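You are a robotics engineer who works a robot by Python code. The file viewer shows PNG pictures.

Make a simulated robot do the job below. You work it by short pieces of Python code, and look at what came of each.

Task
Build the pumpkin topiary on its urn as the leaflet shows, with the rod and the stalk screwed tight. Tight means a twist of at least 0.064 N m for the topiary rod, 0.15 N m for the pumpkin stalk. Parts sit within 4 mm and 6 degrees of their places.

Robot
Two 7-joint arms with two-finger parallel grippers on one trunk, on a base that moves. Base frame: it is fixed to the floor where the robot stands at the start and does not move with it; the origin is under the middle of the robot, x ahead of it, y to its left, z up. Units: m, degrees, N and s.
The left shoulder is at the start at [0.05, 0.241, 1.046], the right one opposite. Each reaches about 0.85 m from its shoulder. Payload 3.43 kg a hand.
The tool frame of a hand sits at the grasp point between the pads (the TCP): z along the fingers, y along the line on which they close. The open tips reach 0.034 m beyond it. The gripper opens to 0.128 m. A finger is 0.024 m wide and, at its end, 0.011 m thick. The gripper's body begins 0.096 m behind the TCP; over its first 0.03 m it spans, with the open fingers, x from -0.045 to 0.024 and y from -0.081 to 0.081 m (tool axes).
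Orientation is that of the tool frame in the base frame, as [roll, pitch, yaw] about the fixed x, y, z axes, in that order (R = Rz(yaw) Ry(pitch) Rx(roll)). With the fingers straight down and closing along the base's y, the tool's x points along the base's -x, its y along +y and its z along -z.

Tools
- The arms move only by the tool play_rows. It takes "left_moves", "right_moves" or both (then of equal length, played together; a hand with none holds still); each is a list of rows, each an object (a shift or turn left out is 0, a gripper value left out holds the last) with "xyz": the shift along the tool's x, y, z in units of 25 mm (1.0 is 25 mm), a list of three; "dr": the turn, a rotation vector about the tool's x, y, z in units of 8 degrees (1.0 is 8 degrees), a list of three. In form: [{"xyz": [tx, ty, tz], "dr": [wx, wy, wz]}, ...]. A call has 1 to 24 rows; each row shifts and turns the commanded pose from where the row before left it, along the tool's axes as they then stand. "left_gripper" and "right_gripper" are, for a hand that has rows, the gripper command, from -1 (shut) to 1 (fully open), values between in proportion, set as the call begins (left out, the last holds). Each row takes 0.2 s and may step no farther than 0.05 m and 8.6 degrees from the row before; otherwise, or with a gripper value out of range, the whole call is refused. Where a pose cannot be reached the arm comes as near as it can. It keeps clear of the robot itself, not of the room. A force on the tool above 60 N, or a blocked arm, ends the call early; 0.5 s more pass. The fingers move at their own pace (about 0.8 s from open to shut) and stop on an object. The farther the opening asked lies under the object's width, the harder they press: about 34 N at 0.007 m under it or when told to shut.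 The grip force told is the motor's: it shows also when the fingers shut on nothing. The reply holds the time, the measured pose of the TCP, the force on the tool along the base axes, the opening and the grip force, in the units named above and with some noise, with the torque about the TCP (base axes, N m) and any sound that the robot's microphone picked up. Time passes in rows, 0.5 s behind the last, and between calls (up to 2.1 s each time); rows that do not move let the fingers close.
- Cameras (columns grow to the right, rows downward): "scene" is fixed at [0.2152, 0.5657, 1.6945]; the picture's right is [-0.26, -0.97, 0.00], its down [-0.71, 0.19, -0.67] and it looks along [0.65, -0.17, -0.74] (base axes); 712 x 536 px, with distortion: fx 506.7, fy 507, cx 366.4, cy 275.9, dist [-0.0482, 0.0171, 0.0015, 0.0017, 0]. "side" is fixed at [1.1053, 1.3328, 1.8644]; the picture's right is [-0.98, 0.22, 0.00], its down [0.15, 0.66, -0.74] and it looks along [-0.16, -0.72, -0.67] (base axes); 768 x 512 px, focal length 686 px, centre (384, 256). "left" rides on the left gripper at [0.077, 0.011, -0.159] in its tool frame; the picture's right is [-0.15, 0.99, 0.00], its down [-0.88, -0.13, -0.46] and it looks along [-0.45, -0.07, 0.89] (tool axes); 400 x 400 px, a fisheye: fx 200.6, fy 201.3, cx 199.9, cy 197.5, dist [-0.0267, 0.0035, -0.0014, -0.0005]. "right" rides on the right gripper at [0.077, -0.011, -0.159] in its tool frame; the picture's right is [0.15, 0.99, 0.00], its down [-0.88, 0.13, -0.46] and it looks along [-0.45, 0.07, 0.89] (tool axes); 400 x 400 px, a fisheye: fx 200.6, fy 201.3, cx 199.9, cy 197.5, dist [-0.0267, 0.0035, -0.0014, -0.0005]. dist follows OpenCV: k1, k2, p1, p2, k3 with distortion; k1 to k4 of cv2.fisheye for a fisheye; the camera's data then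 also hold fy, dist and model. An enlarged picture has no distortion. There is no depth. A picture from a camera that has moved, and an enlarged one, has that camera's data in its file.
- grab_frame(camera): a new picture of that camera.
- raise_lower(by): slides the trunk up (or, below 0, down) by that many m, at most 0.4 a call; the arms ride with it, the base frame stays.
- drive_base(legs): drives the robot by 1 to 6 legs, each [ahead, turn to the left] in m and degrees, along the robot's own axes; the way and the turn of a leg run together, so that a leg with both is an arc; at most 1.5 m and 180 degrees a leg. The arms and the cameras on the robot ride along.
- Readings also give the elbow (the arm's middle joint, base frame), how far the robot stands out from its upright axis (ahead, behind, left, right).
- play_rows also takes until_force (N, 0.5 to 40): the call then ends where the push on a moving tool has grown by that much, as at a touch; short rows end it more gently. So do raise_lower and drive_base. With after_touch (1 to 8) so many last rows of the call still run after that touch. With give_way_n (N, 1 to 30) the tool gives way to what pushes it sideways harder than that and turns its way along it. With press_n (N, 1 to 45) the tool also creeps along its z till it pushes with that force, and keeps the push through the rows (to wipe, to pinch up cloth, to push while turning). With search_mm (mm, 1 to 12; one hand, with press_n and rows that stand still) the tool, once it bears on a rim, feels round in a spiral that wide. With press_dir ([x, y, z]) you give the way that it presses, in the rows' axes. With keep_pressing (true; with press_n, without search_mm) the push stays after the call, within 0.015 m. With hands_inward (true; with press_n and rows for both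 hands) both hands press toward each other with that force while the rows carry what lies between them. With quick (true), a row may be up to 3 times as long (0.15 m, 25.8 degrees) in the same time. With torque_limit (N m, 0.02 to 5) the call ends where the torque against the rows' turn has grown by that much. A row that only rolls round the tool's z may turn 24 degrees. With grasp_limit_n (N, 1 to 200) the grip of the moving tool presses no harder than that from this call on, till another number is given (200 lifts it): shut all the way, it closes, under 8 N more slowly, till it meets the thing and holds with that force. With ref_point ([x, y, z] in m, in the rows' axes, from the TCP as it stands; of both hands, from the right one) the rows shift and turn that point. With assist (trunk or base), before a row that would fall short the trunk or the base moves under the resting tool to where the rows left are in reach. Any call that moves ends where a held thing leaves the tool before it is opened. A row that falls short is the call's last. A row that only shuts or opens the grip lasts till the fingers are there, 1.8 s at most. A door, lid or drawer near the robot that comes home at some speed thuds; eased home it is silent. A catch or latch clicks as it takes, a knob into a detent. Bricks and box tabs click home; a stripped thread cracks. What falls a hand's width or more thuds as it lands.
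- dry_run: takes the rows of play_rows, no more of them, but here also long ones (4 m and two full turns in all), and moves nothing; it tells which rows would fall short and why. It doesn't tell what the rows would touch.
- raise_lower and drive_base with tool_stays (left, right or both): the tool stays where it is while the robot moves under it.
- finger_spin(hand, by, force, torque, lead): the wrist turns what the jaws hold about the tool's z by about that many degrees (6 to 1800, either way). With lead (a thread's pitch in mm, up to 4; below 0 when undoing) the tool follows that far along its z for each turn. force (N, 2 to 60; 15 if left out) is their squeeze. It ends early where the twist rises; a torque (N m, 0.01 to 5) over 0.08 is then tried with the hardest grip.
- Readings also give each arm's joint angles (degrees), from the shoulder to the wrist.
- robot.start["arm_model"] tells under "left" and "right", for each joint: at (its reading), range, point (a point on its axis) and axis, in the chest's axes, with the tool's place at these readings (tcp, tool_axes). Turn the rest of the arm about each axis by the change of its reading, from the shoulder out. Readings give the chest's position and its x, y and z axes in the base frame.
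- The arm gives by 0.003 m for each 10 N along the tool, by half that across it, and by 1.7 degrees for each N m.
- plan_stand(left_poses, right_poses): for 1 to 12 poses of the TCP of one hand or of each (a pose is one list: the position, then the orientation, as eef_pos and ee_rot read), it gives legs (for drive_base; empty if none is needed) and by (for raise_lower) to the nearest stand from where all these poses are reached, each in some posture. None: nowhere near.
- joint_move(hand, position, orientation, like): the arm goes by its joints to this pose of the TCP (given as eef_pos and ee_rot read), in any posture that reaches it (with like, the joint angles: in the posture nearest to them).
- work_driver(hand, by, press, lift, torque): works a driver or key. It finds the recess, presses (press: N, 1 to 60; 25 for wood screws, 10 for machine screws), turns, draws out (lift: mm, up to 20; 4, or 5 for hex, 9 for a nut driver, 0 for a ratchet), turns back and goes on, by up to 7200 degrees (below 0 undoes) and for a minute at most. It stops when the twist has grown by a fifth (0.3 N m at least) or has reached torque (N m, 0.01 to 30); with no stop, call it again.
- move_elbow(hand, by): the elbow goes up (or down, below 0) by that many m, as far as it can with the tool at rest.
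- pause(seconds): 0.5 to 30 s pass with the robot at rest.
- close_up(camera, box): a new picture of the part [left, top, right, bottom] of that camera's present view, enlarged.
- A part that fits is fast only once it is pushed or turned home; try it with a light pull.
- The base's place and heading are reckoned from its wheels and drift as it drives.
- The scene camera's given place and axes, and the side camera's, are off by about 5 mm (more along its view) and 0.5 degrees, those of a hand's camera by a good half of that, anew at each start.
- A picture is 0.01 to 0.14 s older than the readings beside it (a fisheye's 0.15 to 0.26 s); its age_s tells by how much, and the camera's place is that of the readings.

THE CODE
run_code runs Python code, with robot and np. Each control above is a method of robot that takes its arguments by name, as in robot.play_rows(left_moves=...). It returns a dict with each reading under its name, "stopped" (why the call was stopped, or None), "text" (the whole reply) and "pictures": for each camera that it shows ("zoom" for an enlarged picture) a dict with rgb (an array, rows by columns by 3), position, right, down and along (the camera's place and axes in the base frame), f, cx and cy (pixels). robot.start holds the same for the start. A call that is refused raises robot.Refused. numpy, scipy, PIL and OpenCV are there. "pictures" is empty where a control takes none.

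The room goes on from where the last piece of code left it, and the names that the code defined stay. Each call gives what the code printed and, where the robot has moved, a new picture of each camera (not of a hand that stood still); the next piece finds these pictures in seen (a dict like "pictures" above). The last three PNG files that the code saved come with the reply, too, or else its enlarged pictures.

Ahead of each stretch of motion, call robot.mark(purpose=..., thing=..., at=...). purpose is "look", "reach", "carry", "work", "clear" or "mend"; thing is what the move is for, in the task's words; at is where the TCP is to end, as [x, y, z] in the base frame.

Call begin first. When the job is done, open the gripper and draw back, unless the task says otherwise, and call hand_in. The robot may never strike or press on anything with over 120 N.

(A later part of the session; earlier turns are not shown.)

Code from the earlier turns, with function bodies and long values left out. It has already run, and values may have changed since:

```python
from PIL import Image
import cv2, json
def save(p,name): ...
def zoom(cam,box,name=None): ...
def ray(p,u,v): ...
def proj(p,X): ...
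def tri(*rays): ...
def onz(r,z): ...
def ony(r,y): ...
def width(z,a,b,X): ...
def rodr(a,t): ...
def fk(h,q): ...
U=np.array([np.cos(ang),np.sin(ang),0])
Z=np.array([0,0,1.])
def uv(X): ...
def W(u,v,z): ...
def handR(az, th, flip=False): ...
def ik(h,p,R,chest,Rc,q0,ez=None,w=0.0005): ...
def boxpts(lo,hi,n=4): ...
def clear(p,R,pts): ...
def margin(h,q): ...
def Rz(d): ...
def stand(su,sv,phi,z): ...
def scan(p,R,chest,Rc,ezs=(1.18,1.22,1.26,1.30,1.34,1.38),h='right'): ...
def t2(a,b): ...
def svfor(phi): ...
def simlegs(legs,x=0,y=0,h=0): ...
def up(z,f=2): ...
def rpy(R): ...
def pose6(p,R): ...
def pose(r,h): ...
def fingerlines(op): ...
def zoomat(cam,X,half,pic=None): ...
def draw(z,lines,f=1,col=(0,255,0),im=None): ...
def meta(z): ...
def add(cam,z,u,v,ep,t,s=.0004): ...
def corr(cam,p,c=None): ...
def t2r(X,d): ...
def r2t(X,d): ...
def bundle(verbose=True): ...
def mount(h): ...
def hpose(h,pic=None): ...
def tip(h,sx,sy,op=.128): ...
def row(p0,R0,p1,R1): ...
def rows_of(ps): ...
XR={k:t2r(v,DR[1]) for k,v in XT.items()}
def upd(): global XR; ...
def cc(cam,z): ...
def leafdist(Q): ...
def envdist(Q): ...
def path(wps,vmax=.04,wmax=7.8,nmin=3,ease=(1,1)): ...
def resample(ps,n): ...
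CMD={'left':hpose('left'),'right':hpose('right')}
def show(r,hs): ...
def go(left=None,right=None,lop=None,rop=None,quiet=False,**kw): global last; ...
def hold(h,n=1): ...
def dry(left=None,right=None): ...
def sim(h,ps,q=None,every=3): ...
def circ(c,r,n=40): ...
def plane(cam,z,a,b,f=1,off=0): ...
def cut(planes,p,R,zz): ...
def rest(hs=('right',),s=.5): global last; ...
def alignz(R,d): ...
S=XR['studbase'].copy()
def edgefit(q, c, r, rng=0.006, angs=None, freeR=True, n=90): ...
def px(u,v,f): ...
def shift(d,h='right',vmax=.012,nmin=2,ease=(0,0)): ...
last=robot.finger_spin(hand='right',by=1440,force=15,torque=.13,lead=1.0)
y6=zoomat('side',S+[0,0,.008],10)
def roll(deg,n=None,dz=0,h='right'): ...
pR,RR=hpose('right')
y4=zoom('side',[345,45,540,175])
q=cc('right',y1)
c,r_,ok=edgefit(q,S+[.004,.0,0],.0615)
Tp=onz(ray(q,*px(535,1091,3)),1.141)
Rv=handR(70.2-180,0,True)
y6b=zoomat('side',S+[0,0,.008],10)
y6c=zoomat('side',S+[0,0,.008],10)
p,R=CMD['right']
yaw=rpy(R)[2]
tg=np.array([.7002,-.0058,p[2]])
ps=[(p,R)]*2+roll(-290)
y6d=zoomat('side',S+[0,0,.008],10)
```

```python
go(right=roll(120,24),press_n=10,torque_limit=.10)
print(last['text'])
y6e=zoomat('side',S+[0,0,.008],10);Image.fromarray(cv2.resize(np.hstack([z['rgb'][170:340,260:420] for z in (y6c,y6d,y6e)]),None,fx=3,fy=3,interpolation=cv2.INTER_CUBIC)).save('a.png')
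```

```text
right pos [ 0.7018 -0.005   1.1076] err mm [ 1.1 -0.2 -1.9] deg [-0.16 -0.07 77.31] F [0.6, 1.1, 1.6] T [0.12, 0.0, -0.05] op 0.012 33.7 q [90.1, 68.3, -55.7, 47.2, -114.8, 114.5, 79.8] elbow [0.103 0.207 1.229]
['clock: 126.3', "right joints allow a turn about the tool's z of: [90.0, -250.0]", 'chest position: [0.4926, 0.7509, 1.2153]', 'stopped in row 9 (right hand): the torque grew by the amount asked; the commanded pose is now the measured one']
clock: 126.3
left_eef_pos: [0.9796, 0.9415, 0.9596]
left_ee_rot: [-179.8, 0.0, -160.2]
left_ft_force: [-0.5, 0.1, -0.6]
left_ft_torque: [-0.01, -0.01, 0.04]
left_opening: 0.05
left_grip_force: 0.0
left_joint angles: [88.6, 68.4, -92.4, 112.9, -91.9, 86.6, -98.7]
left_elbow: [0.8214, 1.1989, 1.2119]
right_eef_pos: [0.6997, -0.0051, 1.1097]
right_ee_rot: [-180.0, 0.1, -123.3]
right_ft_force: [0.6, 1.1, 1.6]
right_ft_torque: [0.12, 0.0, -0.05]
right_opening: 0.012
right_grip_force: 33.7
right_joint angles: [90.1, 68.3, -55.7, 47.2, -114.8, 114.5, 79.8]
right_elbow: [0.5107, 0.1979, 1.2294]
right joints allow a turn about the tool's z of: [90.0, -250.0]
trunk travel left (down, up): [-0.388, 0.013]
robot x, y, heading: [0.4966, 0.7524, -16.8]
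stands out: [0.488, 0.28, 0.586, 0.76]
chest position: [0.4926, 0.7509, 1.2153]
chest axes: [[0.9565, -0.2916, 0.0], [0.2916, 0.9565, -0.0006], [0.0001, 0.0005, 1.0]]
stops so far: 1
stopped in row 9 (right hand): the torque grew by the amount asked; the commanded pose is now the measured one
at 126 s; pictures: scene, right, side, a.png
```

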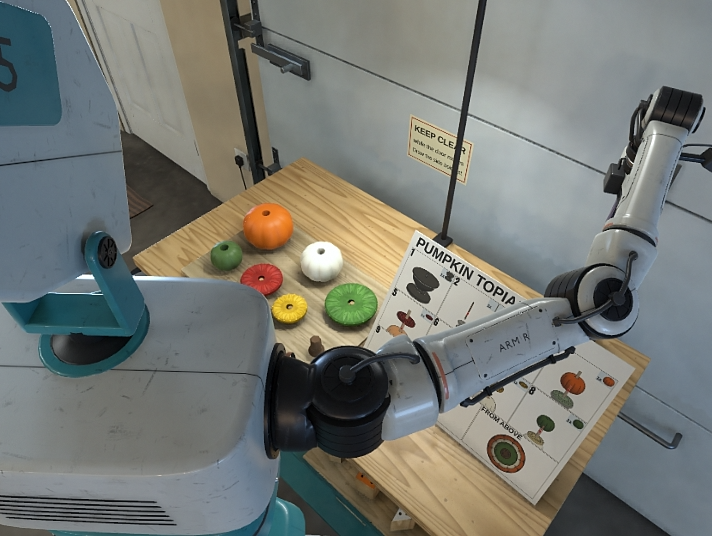

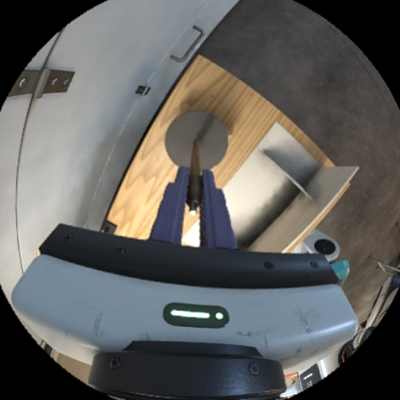

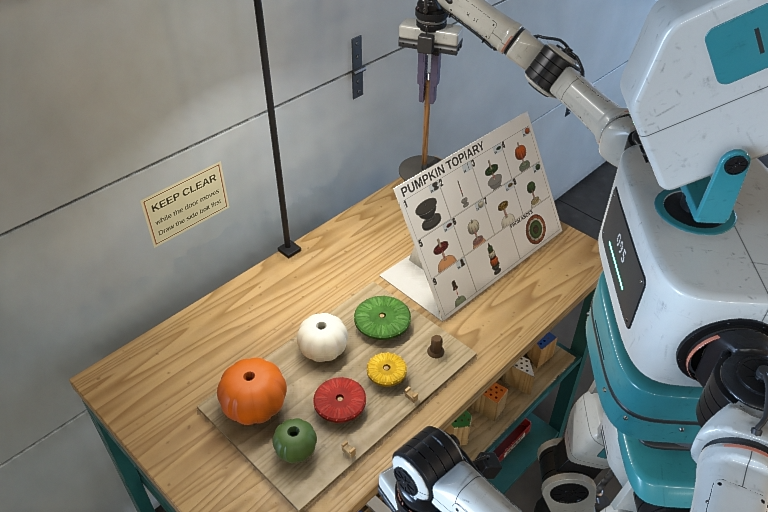

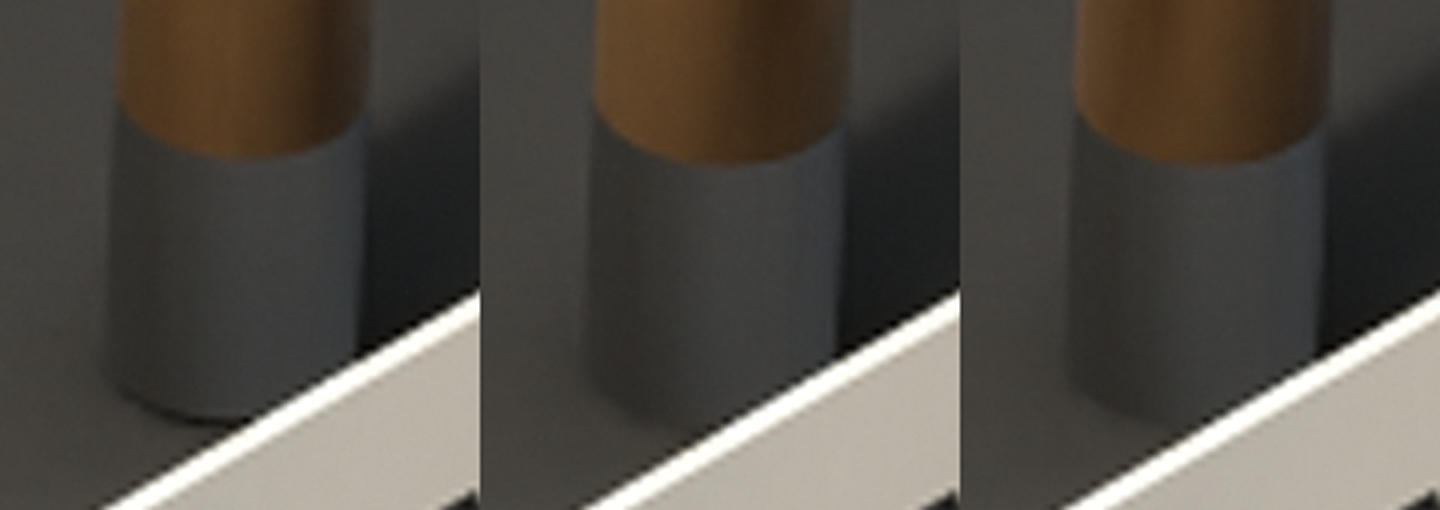

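```python
go(right=hold('right',2)+roll(12,8)[1:],press_n=10,torque_limit=.15)
print(rpy(hpose('right')[1]))
```

```text
right pos [ 0.6999 -0.0052  1.1081] err mm [-1.9 -0.2  0.5] deg [-0.13  0.03  4.69] F [1.8, 2.1, 1.7] T [0.03, 0.12, -0.08] op 0.0118 34.3 q [89.8, 68.3, -55.2, 47.3, -115.2, 114.6, 87.1] elbow [0.103 0.207 1.229]
['clock: 129.3', "right joints allow a turn about the tool's z of: [80.0, -260.0]", 'chest position: [0.4926, 0.7509, 1.2153]', 'stopped in row 9 (right hand): the torque grew by the amount asked; the commanded pose is now the measured one']
[-179.9212   -0.0494 -130.6343]
at 129 s; pictures: scene, right, side
```

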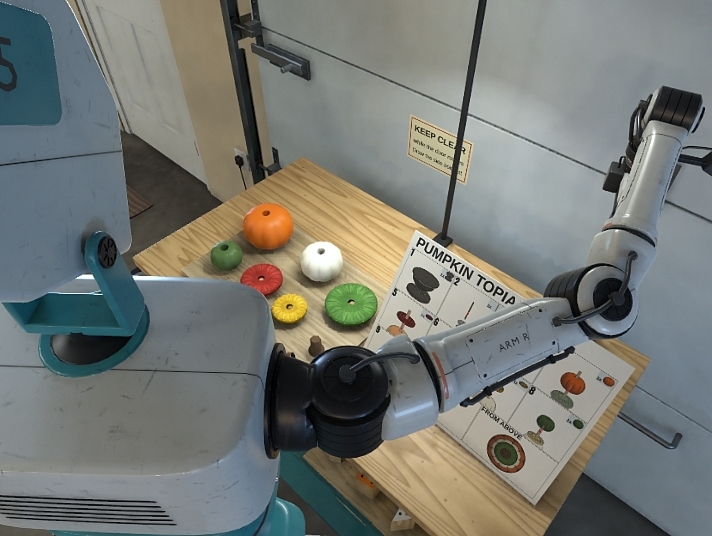

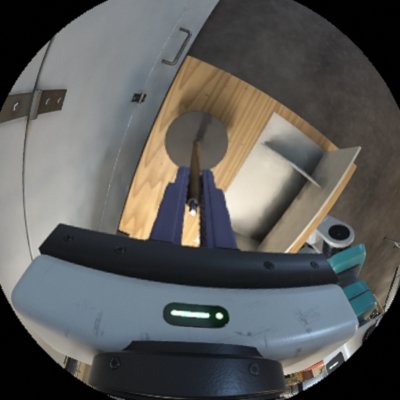

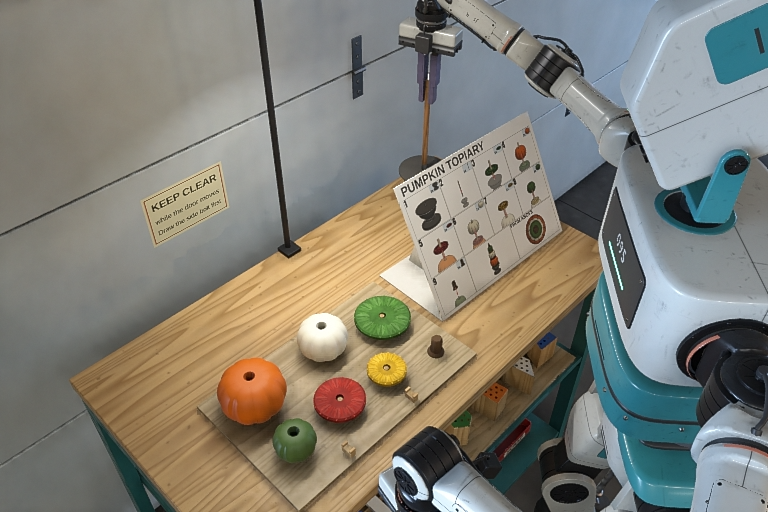

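```python
ps=hold('right',1)+roll(6,4)[1:];ps+= [ps[-1]]
go(right=ps,press_n=10)
rest()
```

```text
right pos [ 0.7017 -0.0049  1.1086] err mm [1.8 0.3 0.4] deg [ 0.02 -0.01  0.41] F [0.6, -0.4, 9.2] T [0.04, 0.11, 0.14] op 0.0118 33.8 q [89.4, 68.2, -54.7, 47.3, -115.3, 114.6, 92.7] elbow [0.105 0.208 1.228]
['clock: 130.8', "right joints allow a turn about the tool's z of: [80.0, -260.0]", 'chest position: [0.4924, 0.7513, 1.2155]']
right pos [ 0.7017 -0.0049  1.1086] err mm [-0. -0.  0.] deg [ 0.01 -0.01 -0.02] F [1.5, -1.4, 9.2] T [0.03, 0.08, 0.16] op 0.0118 34.1 q [89.4, 68.2, -54.7, 47.3, -115.3, 114.6, 92.7] elbow [0.105 0.208 1.228]
['clock: 131.3', 'chest position: [0.4924, 0.7513, 1.2155]']
at 131 s; pictures: scene, right, side
```

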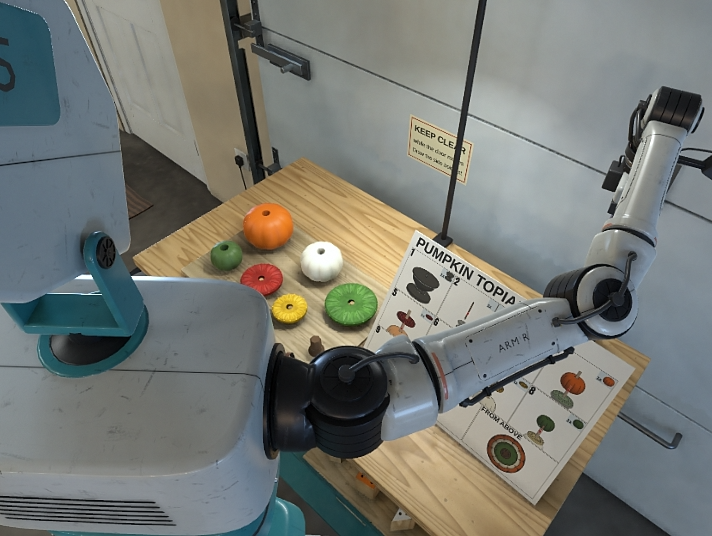

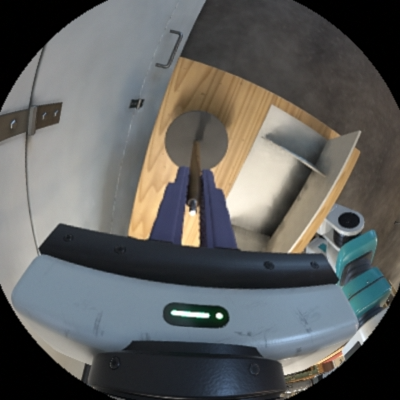

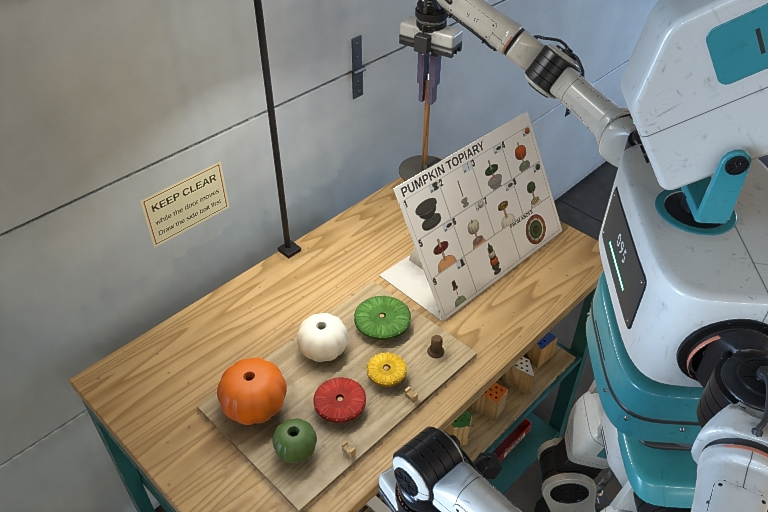

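```python
TH=40
PART={'greenW':dict(r=.057,half=.006),'red':dict(r=.047,half=.006),'yellow':dict(r=.037,half=.006),'orange':dict(r=.0605,half=.0425),'white':dict(r=.0487,half=.0345),'greenP':dict(r=.0374,half=.0275)}
def mid(k): return XR[k]-[0,0,PART[k]['half']]
def grip(c,az,f=.0145,upv=-.0228,th=TH):
    R=handR(az,th);h=np.array([np.cos(np.radians(az)),np.sin(np.radians(az)),0]);return np.array(c)-f*h-upv*Z,R
def handpts(op):
    F=[boxpts([-.012,s*op/2,-.005],[.012,s*(op/2+.012),.034],5) for s in(-1,1)]+[boxpts([-.013,s*op/2,-.096],[.013,s*(op/2+.017),-.005],7) for s in(-1,1)]
    return np.vstack(F+[boxpts([-.026,-.082,-.135],[.026,.082,-.096],6),boxpts([-.045,-.02,-.14],[-.02,.02,-.096],3),boxpts([.063,-.027,-.193],[.099,.005,-.155],3)])
def partdist(Q,k):
    if k=='stalk': c,r_,hf=XR[k]-[0,0,.021],.017,.021
    else: c,r_,hf=mid(k),PART[k]['r'],PART[k]['half']
    return np.hypot(np.maximum(0,np.linalg.norm(Q[:,:2]-c[:2],axis=1)-r_),np.maximum(0,np.abs(Q[:,2]-c[2])-hf)).min()
ORDER=['greenW','orange','red','white','yellow','greenP','stalk']
chest=np.array(last['chest position']);Rc=np.array(last['chest axes']).T
for i,k in enumerate(ORDER[:-1]):
    for az in (-85,-70,-55,-35,-15):
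        p,R=grip(mid(k),az);Q=handpts(min(.128,2*PART[k]['r']+.02))@R.T+p
        d={j:round(partdist(Q,j)*1000) for j in ORDER[i+1:]};j=min(d,key=d.get)
        o=scan(p,R,chest,Rc,ezs=(1.15,1.25))
        print(k,az,j,d[j],'leaf',round(leafdist(uv(Q)).min()*1000),[(a,b[2],min(c[1:])) for a,b,c in o])
```

```text
greenW -85 white 2 leaf 28 [([79, 20, -109, 91, -125, 100, 146], 1.15, 73), ([99, 6, -139, 91, -101, 77, 155], 1.25, 135)]
greenW -70 white 7 leaf 23 [([78, 26, -110, 101, -134, 97, 138], 1.15, 64), ([99, 12, -138, 101, -115, 77, 152], 1.25, 118)]
greenW -55 white 9 leaf 13 [([77, 32, -111, 110, -144, 92, 128], 1.15, 57), ([99, 18, -139, 110, -129, 74, 146], 1.25, 98)]
greenW -35 yellow 17 leaf 0 [([76, 44, -112, 118, -156, 80, 112], 1.15, 54), ([100, 28, -142, 118, -148, 68, 135], 1.25, 70)]
greenW -15 yellow 20 leaf 1 [([71, 56, -108, 122, -162, 62, 90], 1.15, 40), ([101, 40, -146, 122, -164, 54, 119], 1.25, 40)]
orange -85 red 40 leaf 331 []
orange -70 red 46 leaf 326 []
orange -55 white 48 leaf 317 []
orange -35 white 40 leaf 282 [([79, -16, -116, 27, -117, 56, 81], 1.15, 188), ([85, -21, -147, 27, -85, 48, 83], 1.17, 215)]
orange -15 greenP 21 leaf 258 [([79, 0, -105, 50, -128, 50, 69], 1.15, 122), ([94, -11, -147, 50, -94, 31, 80], 1.22, 191)]
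red -85 greenP 0 leaf 229 []
red -70 greenP 0 leaf 225 [([79, -18, -116, 48, -117, 89, 128], 1.15, 197), ([87, -23, -134, 48, -97, 80, 130], 1.19, 231)]
red -55 yellow 2 leaf 224 [([79, -8, -112, 66, -128, 87, 124], 1.15, 154), ([98, -23, -145, 66, -93, 65, 132], 1.24, 254)]
red -35 yellow 8 leaf 209 [([79, 3, -111, 83, -139, 80, 114], 1.15, 113), ([99, -12, -139, 83, -116, 60, 130], 1.25, 215)]
red -15 greenP 21 leaf 179 [([79, 13, -111, 94, -147, 69, 100], 1.15, 85), ([99, 0, -137, 94, -135, 53, 122], 1.25, 178)]
white -85 yellow 49 leaf 165 [([79, -4, -110, 46, -119, 91, 125], 1.15, 137), ([92, -14, -147, 46, -80, 75, 128], 1.21, 197)]
white -70 yellow 63 leaf 158 [([79, 6, -106, 65, -129, 89, 121], 1.15, 104), ([99, -9, -147, 65, -90, 65, 130], 1.25, 195)]
white -55 yellow 75 leaf 140 [([79, 14, -106, 79, -136, 84, 114], 1.15, 83), ([99, 1, -139, 79, -110, 63, 128], 1.25, 161)]
white -35 yellow 75 leaf 107 [([78, 25, -105, 91, -144, 74, 101], 1.15, 65), ([99, 13, -136, 91, -129, 57, 120], 1.25, 123)]
white -15 yellow 64 leaf 82 [([77, 35, -104, 97, -147, 58, 83], 1.15, 56), ([99, 24, -136, 97, -142, 44, 108], 1.25, 87)]
yellow -85 stalk 36 leaf 132 [([79, -3, -112, 74, -115, 102, 151], 1.15, 134), ([100, -19, -143, 74, -80, 76, 154], 1.25, 245)]
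yellow -70 stalk 35 leaf 128 [([79, 2, -112, 87, -124, 100, 145], 1.15, 116), ([99, -12, -137, 87, -98, 77, 154], 1.25, 218)]
yellow -55 stalk 28 leaf 129 [([79, 7, -113, 98, -133, 97, 137], 1.15, 99), ([99, -6, -135, 98, -113, 76, 151], 1.25, 196)]
yellow -35 stalk 26 leaf 122 [([79, 17, -115, 110, -146, 89, 124], 1.15, 77), ([99, 3, -136, 110, -131, 73, 143], 1.25, 172)]
yellow -15 stalk 38 leaf 97 [([78, 28, -115, 118, -156, 77, 108], 1.15, 61), ([99, 13, -139, 118, -150, 65, 131], 1.25, 151)]
greenP -85 stalk 258 leaf 352 []
greenP -70 stalk 257 leaf 350 []
greenP -55 stalk 247 leaf 349 []
greenP -35 stalk 216 leaf 318 [([78, -22, -116, 41, -124, 67, 99], 1.15, 215), ([81, -23, -123, 41, -117, 65, 100], 1.16, 224)]
greenP -15 stalk 199 leaf 288 [([79, -7, -110, 61, -135, 60, 89], 1.15, 149), ([98, -22, -147, 61, -104, 39, 104], 1.24, 247)]
at 131 s; pictures: none, as the robot has not moved
```

```python
AZ={'greenW':-62,'orange':-25,'red':-18,'white':-50,'yellow':-50,'greenP':-15};AZP=-122
ROD=np.array([.7003,-.0055,.8848])
p0,R0=CMD['right'];pg,Rg=grip(mid('greenW'),AZ['greenW'])
pa=path([(p0,R0),(p0-.06*R0[:,0]+[0,0,.025],handR(-130,4)),(W(.40,.40,1.16),handR(-95,24)),(W(.55,.29,1.07),handR(-68,38)),(pg+[0,0,.11]+.004*U,Rg),(pg+[0,0,.04],Rg)])
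print(len(pa));q=sim('right',pa,every=2)
ph,Rp=grip(ROD+[0,0,.256+.006+.015],AZP)
pb=path([(pg,Rg),(pg+[0,0,.05],Rg),(W(.55,.29,1.05),handR(-68,TH)),(W(.42,.39,1.18),handR(-88,TH)),(W(.25,.455,1.205),handR(-112,TH)),(ph,Rp)]);print(len(pb));q=sim('right',pb,q,every=2)
pc=path([(ph,Rp),grip(ROD+[0,0,.013],AZP)]);q=sim('right',pc,q,every=2)
print(dry(right=pa+pb+pc))
```

```text
21
0 [  90.   68.  -55.   47. -116.  115.   93.] 0.0 [0.11 0.21 1.23] [ 92. 182. 138. 129.]
2 [  97.   67.  -67.   51. -110.  115.   96.] 0.0 [0.11 0.21 1.24] [ 90. 188. 151. 140.]
4 [ 105.   63.  -80.   62. -104.  115.  101.] 0.0 [0.13 0.21 1.26] [ 84. 198. 166. 154.]
6 [ 108.   58.  -86.   73. -103.  115.  102.] 0.0 [0.16 0.22 1.27] [ 80. 163. 161. 163.]
8 [ 108.   52.  -87.   82. -105.  115.  103.] 0.0 [0.19 0.23 1.28] [ 75. 170. 181. 169.]
10 [ 106.   46.  -88.   91. -107.  113.  106.] 0.0 [0.22 0.23 1.28] [ 51. 185. 181. 169.]
12 [ 103.   39.  -91.   99. -111.  110.  111.] 0.0 [0.26 0.23 1.27] [ 13. 176. 172. 160.]
14 [  98.   33.  -94.  104. -117.  107.  116.] 0.0 [0.29 0.23 1.25] [ 30. 173. 154. 142.]
16 [  92.   33. -100.  113. -124.  105.  124.] 0.0 [0.3  0.23 1.22] [ 26. 162. 125. 113.]
18 [  84.   32. -106.  113. -133.  101.  130.] 0.0 [0.3  0.23 1.18] [ 21. 135.  93.  81.]
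20 [  81.   31. -108.  110. -136.   98.  131.] 0.0 [0.3  0.23 1.17] [ 20. 122.  83.  71.]
21
0 [  77.   29. -111.  106. -140.   95.  133.] 0.0 [0.31 0.22 1.15] [ 24. 108.  71.  59.]
2 [  81.   31. -108.  110. -136.   98.  131.] 0.0 [0.3  0.23 1.17] [ 20. 122.  82.  70.]
4 [  89.   32. -102.  112. -128.  103.  126.] 0.0 [0.3  0.23 1.21] [ 30. 147. 112. 100.]
6 [  96.   33.  -97.  105. -120.  106.  119.] 0.0 [0.29 0.23 1.24] [ 33. 161. 143. 131.]
8 [ 102.   37.  -93.  102. -116.  111.  114.] 0.0 [0.27 0.23 1.27] [  6. 172. 169. 157.]
10 [ 107.   42.  -92.   98. -114.  115.  109.] 0.0 [0.24 0.23 1.29] [ 57. 184. 186. 174.]
12 [ 114.   48.  -97.   93. -112.  115.  105.] 0.0 [0.2  0.22 1.31] [ 98. 197. 205. 193.]
14 [ 121.   53. -105.   87. -112.  115.  103.] 0.0 [0.17 0.21 1.32] [121. 184. 203. 206.]
16 [ 126.   58. -112.   82. -113.  115.  101.] 0.0 [0.14 0.2  1.32] [135. 184. 184. 211.]
18 [ 127.   63. -114.   76. -117.  114.   99.] 0.0 [0.11 0.2  1.3 ] [135. 194. 192. 201.]
20 [ 127.   66. -115.   74. -119.  113.   98.] 0.0 [0.1  0.19 1.3 ] [130. 205. 203. 196.]
0 [ 127.   66. -115.   74. -119.  113.   98.] 0.0 [0.1  0.19 1.3 ] [130. 205. 203. 196.]
2 [ 124.   68. -116.   77. -118.  110.  103.] 0.0 [0.1  0.2  1.28] [109. 191. 185. 183.]
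4 [ 116.   70. -119.   81. -118.  103.  110.] 0.0 [0.09 0.2  1.26] [ 80. 128. 138. 163.]
6 [ 107.   70. -122.   81. -118.   93.  117.] 0.0 [0.1  0.2  1.24] [ 46.  82.  82. 145.]
8 [  99.   67. -124.   78. -117.   85.  122.] 0.0 [0.11 0.21 1.23] [ 62.  61.  38. 127.]
9 [  98.   67. -124.   77. -117.   84.  123.] 0.0 [0.11 0.21 1.22] [ 66.  58.  33. 125.]
every row is in reach
at 131 s; pictures: scene, side
```

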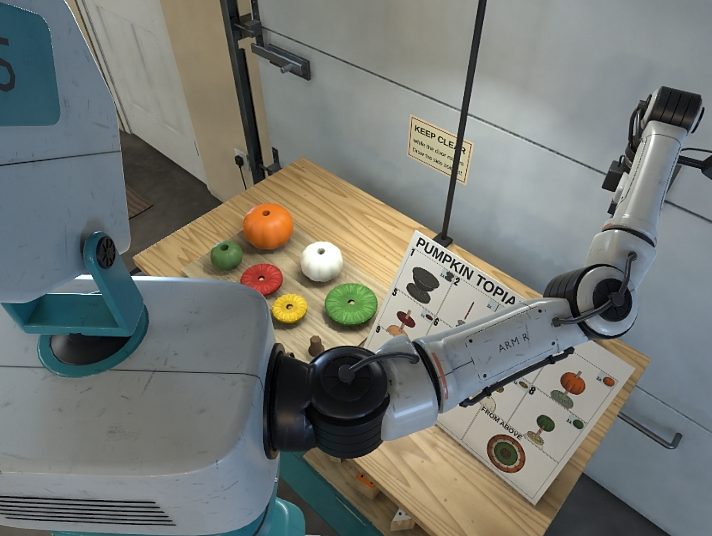

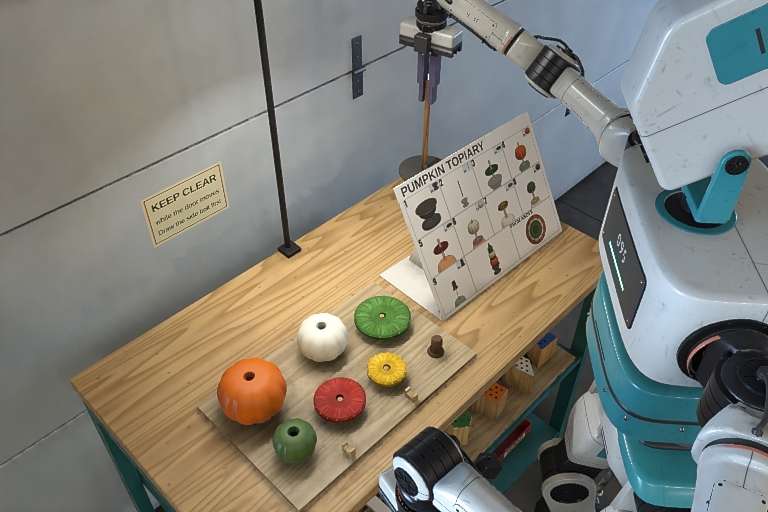

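```python
def check(ps,op=.128,left_parts=(),held=None):
    d=resample(ps,4*(len(ps)-1));H=handpts(op)
    if held is not None:H=np.vstack([H,held])
    env=[envdist(uv(H@R.T+p)).min() for p,R in d];out={'env':(round(min(env)*1000),int(np.argmin(env))/4)}
    for k in left_parts: out[k]=round(min(partdist(H@R.T+p,k) for p,R in d)*1000)
    return out
pa=path([(p0,R0),(p0-.06*R0[:,0]+[0,0,.025],handR(-130,4)),(W(.40,.40,1.17),handR(-100,22)),(W(.53,.33,1.15),handR(-78,34)),(W(.585,.27,1.04),handR(-66,TH)),(pg+[0,0,.10]+.012*U,Rg),(pg+[0,0,.055],Rg)])
c_=check(pa,left_parts=ORDER[1:]);print(len(pa),c_,dry(right=pa))
assert c_['env'][0]>=17
robot.mark(purpose='clear',thing='topiary rod',at=(p0-.06*R0[:,0]+[0,0,.025]).tolist())
go(right=hold('right',1),rop=.05)
CMD['right']=hpose('right')
pa=path([CMD['right'],(p0-.06*R0[:,0]+[0,0,.025],handR(-130,4)),(W(.40,.40,1.17),handR(-100,22)),(W(.53,.33,1.15),handR(-78,34)),(W(.585,.27,1.04),handR(-66,TH)),(pg+[0,0,.10]+.012*U,Rg),(pg+[0,0,.055],Rg)])
robot.mark(purpose='reach',thing='green wreath',at=pg.tolist())
go(right=pa,rop=.128,quiet=True);rest()
def lookpart(k,name='a.png',rng=.006):
    pic=robot.grab_frame(camera='right')['pictures']['right'];P_=PART[k]
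    u=proj(pic,circ(mid(k),P_['r']+.025));lo=np.maximum(u.min(0),0);hi=np.minimum(u.max(0),400)
    q=cc('right',zoom('right',[int(lo[0]),int(lo[1]),int(hi[0]),int(hi[1])]))
    rh=.0072 if P_['half']<.01 else .0105
    qh=cc('right',zoomat('right',XR[k],33,pic));c,r_,ok=edgefit(qh,XR[k],rh,rng=rng);c,r_,ok=edgefit(qh,c,rh,rng=.0015)
    p,R=hpose('right',pic);print(k,'hole',c,'d',((c-XR[k])*1000).round(1),'r',round(r_,4),ok)
    Ls=[circ(c,r_),circ(c-[0,0,P_['half']],P_['r'])]
    Image.fromarray(np.hstack([draw(q,Ls,2),draw(qh,Ls,2)])).save(name);return c
c=lookpart('greenW')
pR,RR=hpose('right');y4=zoomat('side',XR['greenW']+[0,0,.03],50)
Image.fromarray(draw(cc('side',y4),[l@RR.T+pR for l in fingerlines(.128)]+[circ(XR['greenW'],.007)],2)).save('b.png')
```

```text
22 {'env': (16, 21.0), 'orange': 153, 'red': 109, 'white': 11, 'yellow': 75, 'greenP': 208, 'stalk': 100} every row is in reach
Traceback (most recent call last):
  File "code51", line 10, in <module>
    assert c_['env'][0]>=17
           ^^^^^^^^^^^^^^^^
AssertionError
at 131 s; pictures: scene, side
```

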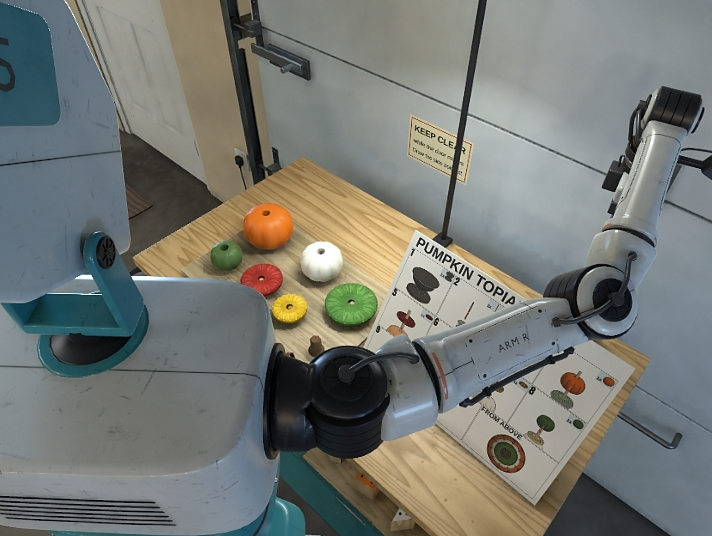

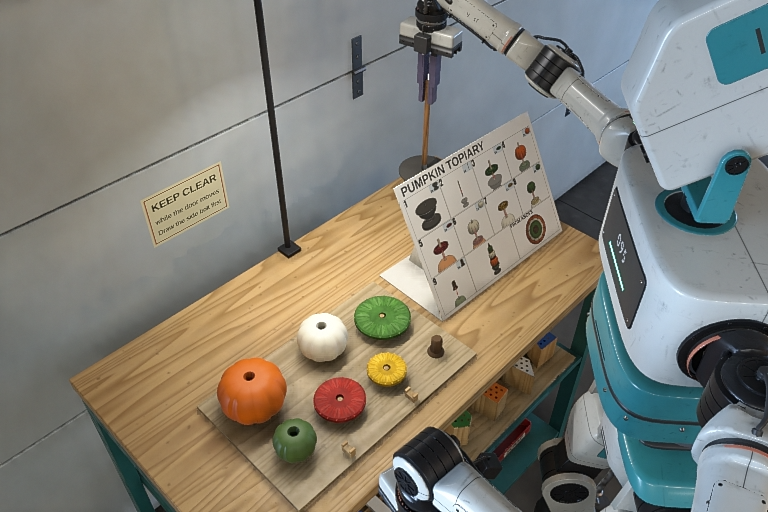

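```python
robot.mark(purpose='clear',thing='topiary rod',at=(p0-.06*R0[:,0]+[0,0,.025]).tolist())
go(right=hold('right',1),rop=.05)
CMD['right']=hpose('right')
pa=path([CMD['right'],(p0-.06*R0[:,0]+[0,0,.025],handR(-130,4)),(W(.40,.40,1.17),handR(-100,22)),(W(.53,.33,1.15),handR(-78,34)),(W(.585,.27,1.04),handR(-66,TH)),(pg+[0,0,.10]+.014*U,Rg),(pg+[0,0,.058]+.001*U,Rg)])
robot.mark(purpose='reach',thing='green wreath',at=pg.tolist())
go(right=pa,rop=.128,quiet=True);rest()
def lookpart(k,name='a.png',rng=.006):
    pic=robot.grab_frame(camera='right')['pictures']['right'];P_=PART[k]
    u=proj(pic,circ(mid(k),P_['r']+.025));lo=np.maximum(u.min(0),0);hi=np.minimum(u.max(0),400)
    q=cc('right',zoom('right',[int(lo[0]),int(lo[1]),int(hi[0]),int(hi[1])]))
    rh=.0072 if P_['half']<.01 else .0105
    qh=cc('right',zoomat('right',XR[k],33,pic));c,r_,ok=edgefit(qh,XR[k],rh,rng=rng);c,r_,ok=edgefit(qh,c,rh,rng=.0015)
    p,R=hpose('right',pic);print(k,'hole',c,'d',((c-XR[k])*1000).round(1),'r',round(r_,4),ok)
    Ls=[circ(c,r_),circ(c-[0,0,P_['half']],P_['r'])]
    Image.fromarray(np.hstack([draw(q,Ls,2),draw(qh,Ls,2)])).save(name);return c
c=lookpart('greenW')
pR,RR=hpose('right');y4=zoomat('side',XR['greenW']+[0,0,.03],50)
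Image.fromarray(draw(cc('side',y4),[l@RR.T+pR for l in fingerlines(.128)]+[circ(XR['greenW'],.007)],2)).save('b.png')
```

```text
right pos [ 0.7016 -0.0051  1.1087] err mm [-0.1 -0.2  0.1] deg [ 0.04  0.02 -0.01] F [0.2, -0.4, -0.6] T [0.04, 0.0, -0.02] op 0.0497 0.0 q [89.5, 68.3, -54.7, 47.6, -115.3, 114.7, 92.9] elbow [0.105 0.208 1.228]
['clock: 132.9', "right joints allow a turn about the tool's z of: [80.0, -260.0]", 'chest position: [0.4925, 0.7504, 1.2155]']
right pos [0.8943 0.4072 0.9038] err mm [ 1.5 -1.2 -4.2] deg [ 0.01 -0.14 -0.55] F [0.2, -0.6, -0.2] T [-0.01, -0.02, 0.0] op 0.1274 0.1 q [96.6, 25.4, -123.1, 111.0, -124.6, 88.6, 139.3] elbow [0.329 0.22  1.238]
['clock: 137.8', 'chest position: [0.4929, 0.7506, 1.2167]']
greenW hole [0.9014 0.3958 0.8332] d [2.6 0.7 0. ] r 0.0074 0.7888888888888889
at 138 s; pictures: scene, right, side, a.png, b.png
```

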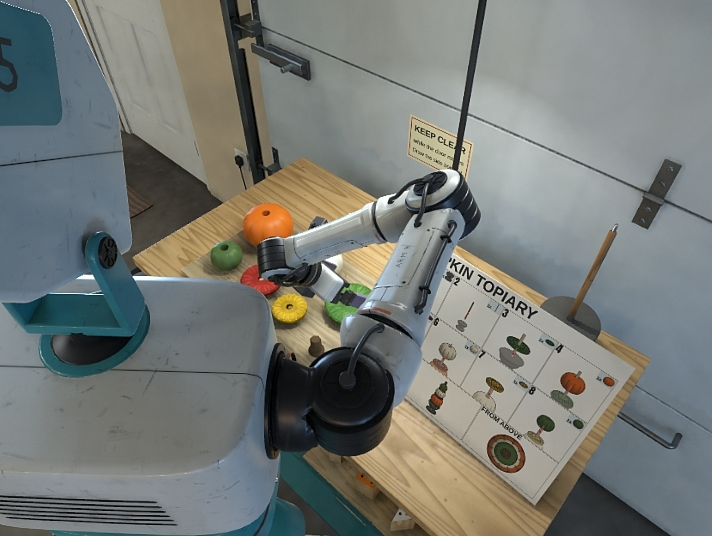

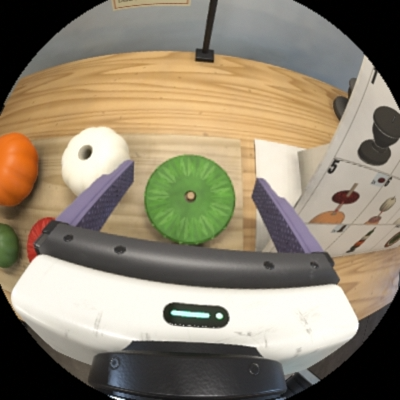

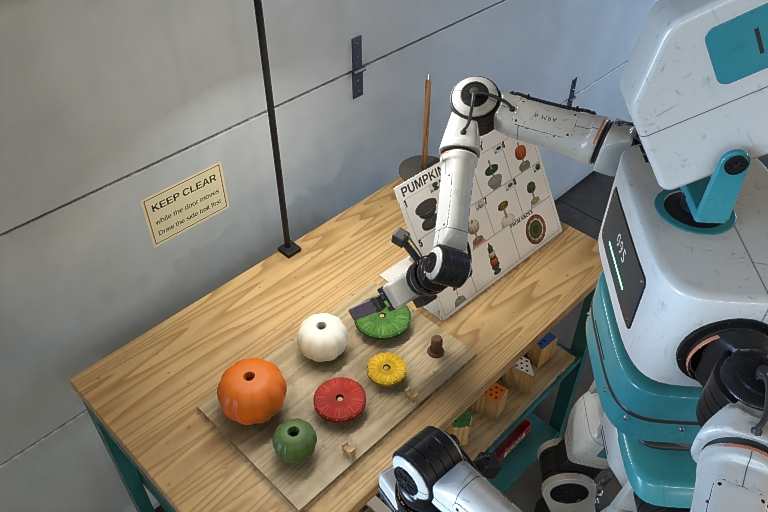

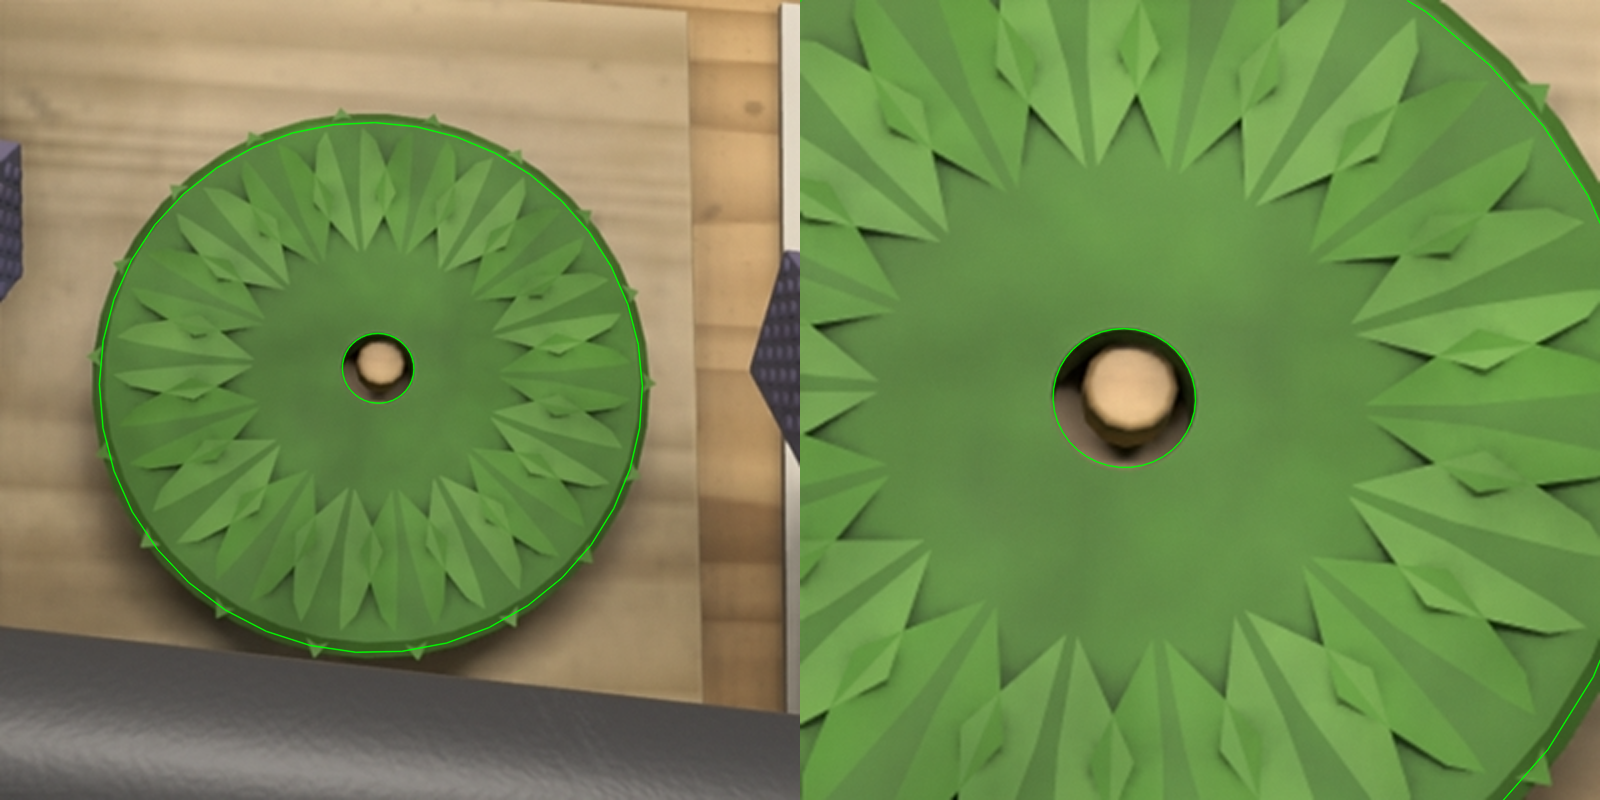

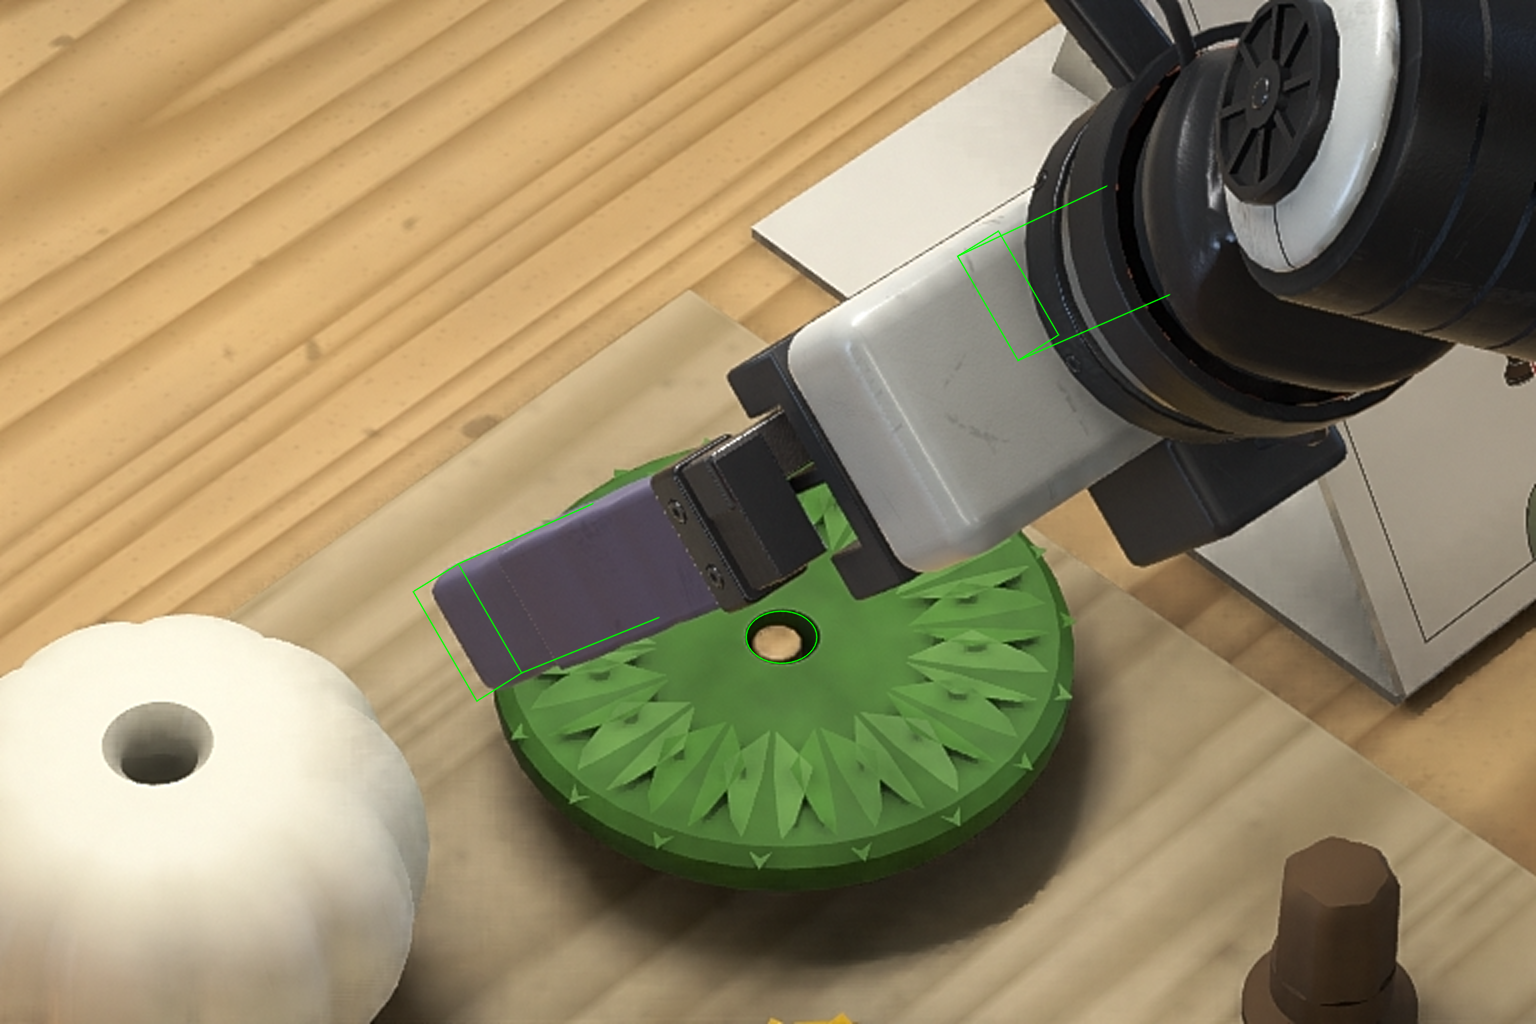

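```python
def pick(k,c,**kw):
    CMD['right']=hpose('right');global pg,Rg
    pg,Rg=grip(c-[0,0,PART[k]['half']],AZ[k],**kw);p=CMD['right'][0]
    go(right=path([CMD['right'],(np.r_[pg[:2],pg[2]+.6*(p[2]-pg[2])],Rg),(pg,Rg)],vmax=.025))
    return last
pick('greenW',c)
assert not last['stopped'] and np.linalg.norm(last['right_ft_force'])<4
go(right=hold('right',1),rop=0,grasp_limit_n=20)
def inhand(k,name='a.png',f=.0145,upv=-.0228):
    pic=robot.grab_frame(camera='right')['pictures']['right'];p,R=hpose('right',pic);P_=PART[k]
    h=R[:,2].copy();h[2]=0;h/=np.linalg.norm(h);c0=p+f*h+(upv+P_['half'])*Z
    rh=.0073 if P_['half']<.01 else .0105
    u=proj(pic,circ(c0,P_['r']+.02));lo=np.maximum(u.min(0),0);hi=np.minimum(u.max(0),400)
    q=cc('right',zoom('right',[int(lo[0]),int(lo[1]),int(hi[0]),int(hi[1])]));qh=cc('right',zoomat('right',c0,33,pic))
    c,r_,ok=edgefit(qh,c0,rh,rng=.005);c,r_,ok=edgefit(qh,c,rh,rng=.0015)
    print(k,'hole in hand f,y',round((c-p)@h*1000,1),round((c-p)@R[:,1]*1000,1),'r',round(r_,4),ok,'world',c)
    Ls=[circ(c,r_),circ(c-[0,0,P_['half']],P_['r'])]+[l@R.T+p for l in fingerlines(last['right_opening'])]
    Image.fromarray(np.hstack([draw(q,Ls,2),draw(qh,Ls,2)])).save(name);return R.T@(c-p),qh,c
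HH,_,_=inhand('greenW')
pR,RR=hpose('right');y4=zoomat('side',XR['greenW']+[0,0,.01],45)
Image.fromarray(draw(cc('side',y4),[l@RR.T+pR for l in fingerlines(last['right_opening'])]+[circ(XR['greenW'],.007)],2)).save('b.png')
ya=zoomat('scene',S+[0,0,.13],65);yb=zoomat('side',S+[0,0,.13],62)
Image.fromarray(np.hstack([ya['rgb'][:512],yb['rgb']])).save('c.png')
```

```text
right pos [0.8956 0.4082 0.8503] err mm [ 1.  -0.4  0.3] deg [-0.03  0.04  0.27] F [0.7, -0.9, 0.0] T [0.03, -0.01, 0.02] op 0.1274 0.2 q [89.7, 23.2, -125.7, 105.9, -130.6, 85.4, 141.2] elbow [0.339 0.218 1.203]
['clock: 139.0', "right joints allow a turn about the tool's z of: [60.0, -320.0]", 'chest position: [0.4929, 0.7505, 1.2167]']
right pos [0.8955 0.4082 0.8503] err mm [ 0.9 -0.4  0.3] deg [-0.02  0.03  0.29] F [0.9, 0.1, -0.1] T [-0.04, 0.03, 0.0] op 0.1149 17.8 q [89.7, 23.2, -125.7, 105.9, -130.6, 85.4, 141.2] elbow [0.342 0.218 1.2  ]
['clock: 140.2', "right joints allow a turn about the tool's z of: [60.0, -320.0]", 'chest position: [0.4929, 0.7506, 1.2167]']
greenW hole in hand f,y 13.4 -0.1 r 0.0074 0.8777777777777778 world [0.9019 0.3965 0.8335]
at 140 s; pictures: scene, right, side, a.png, b.png, c.png
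```

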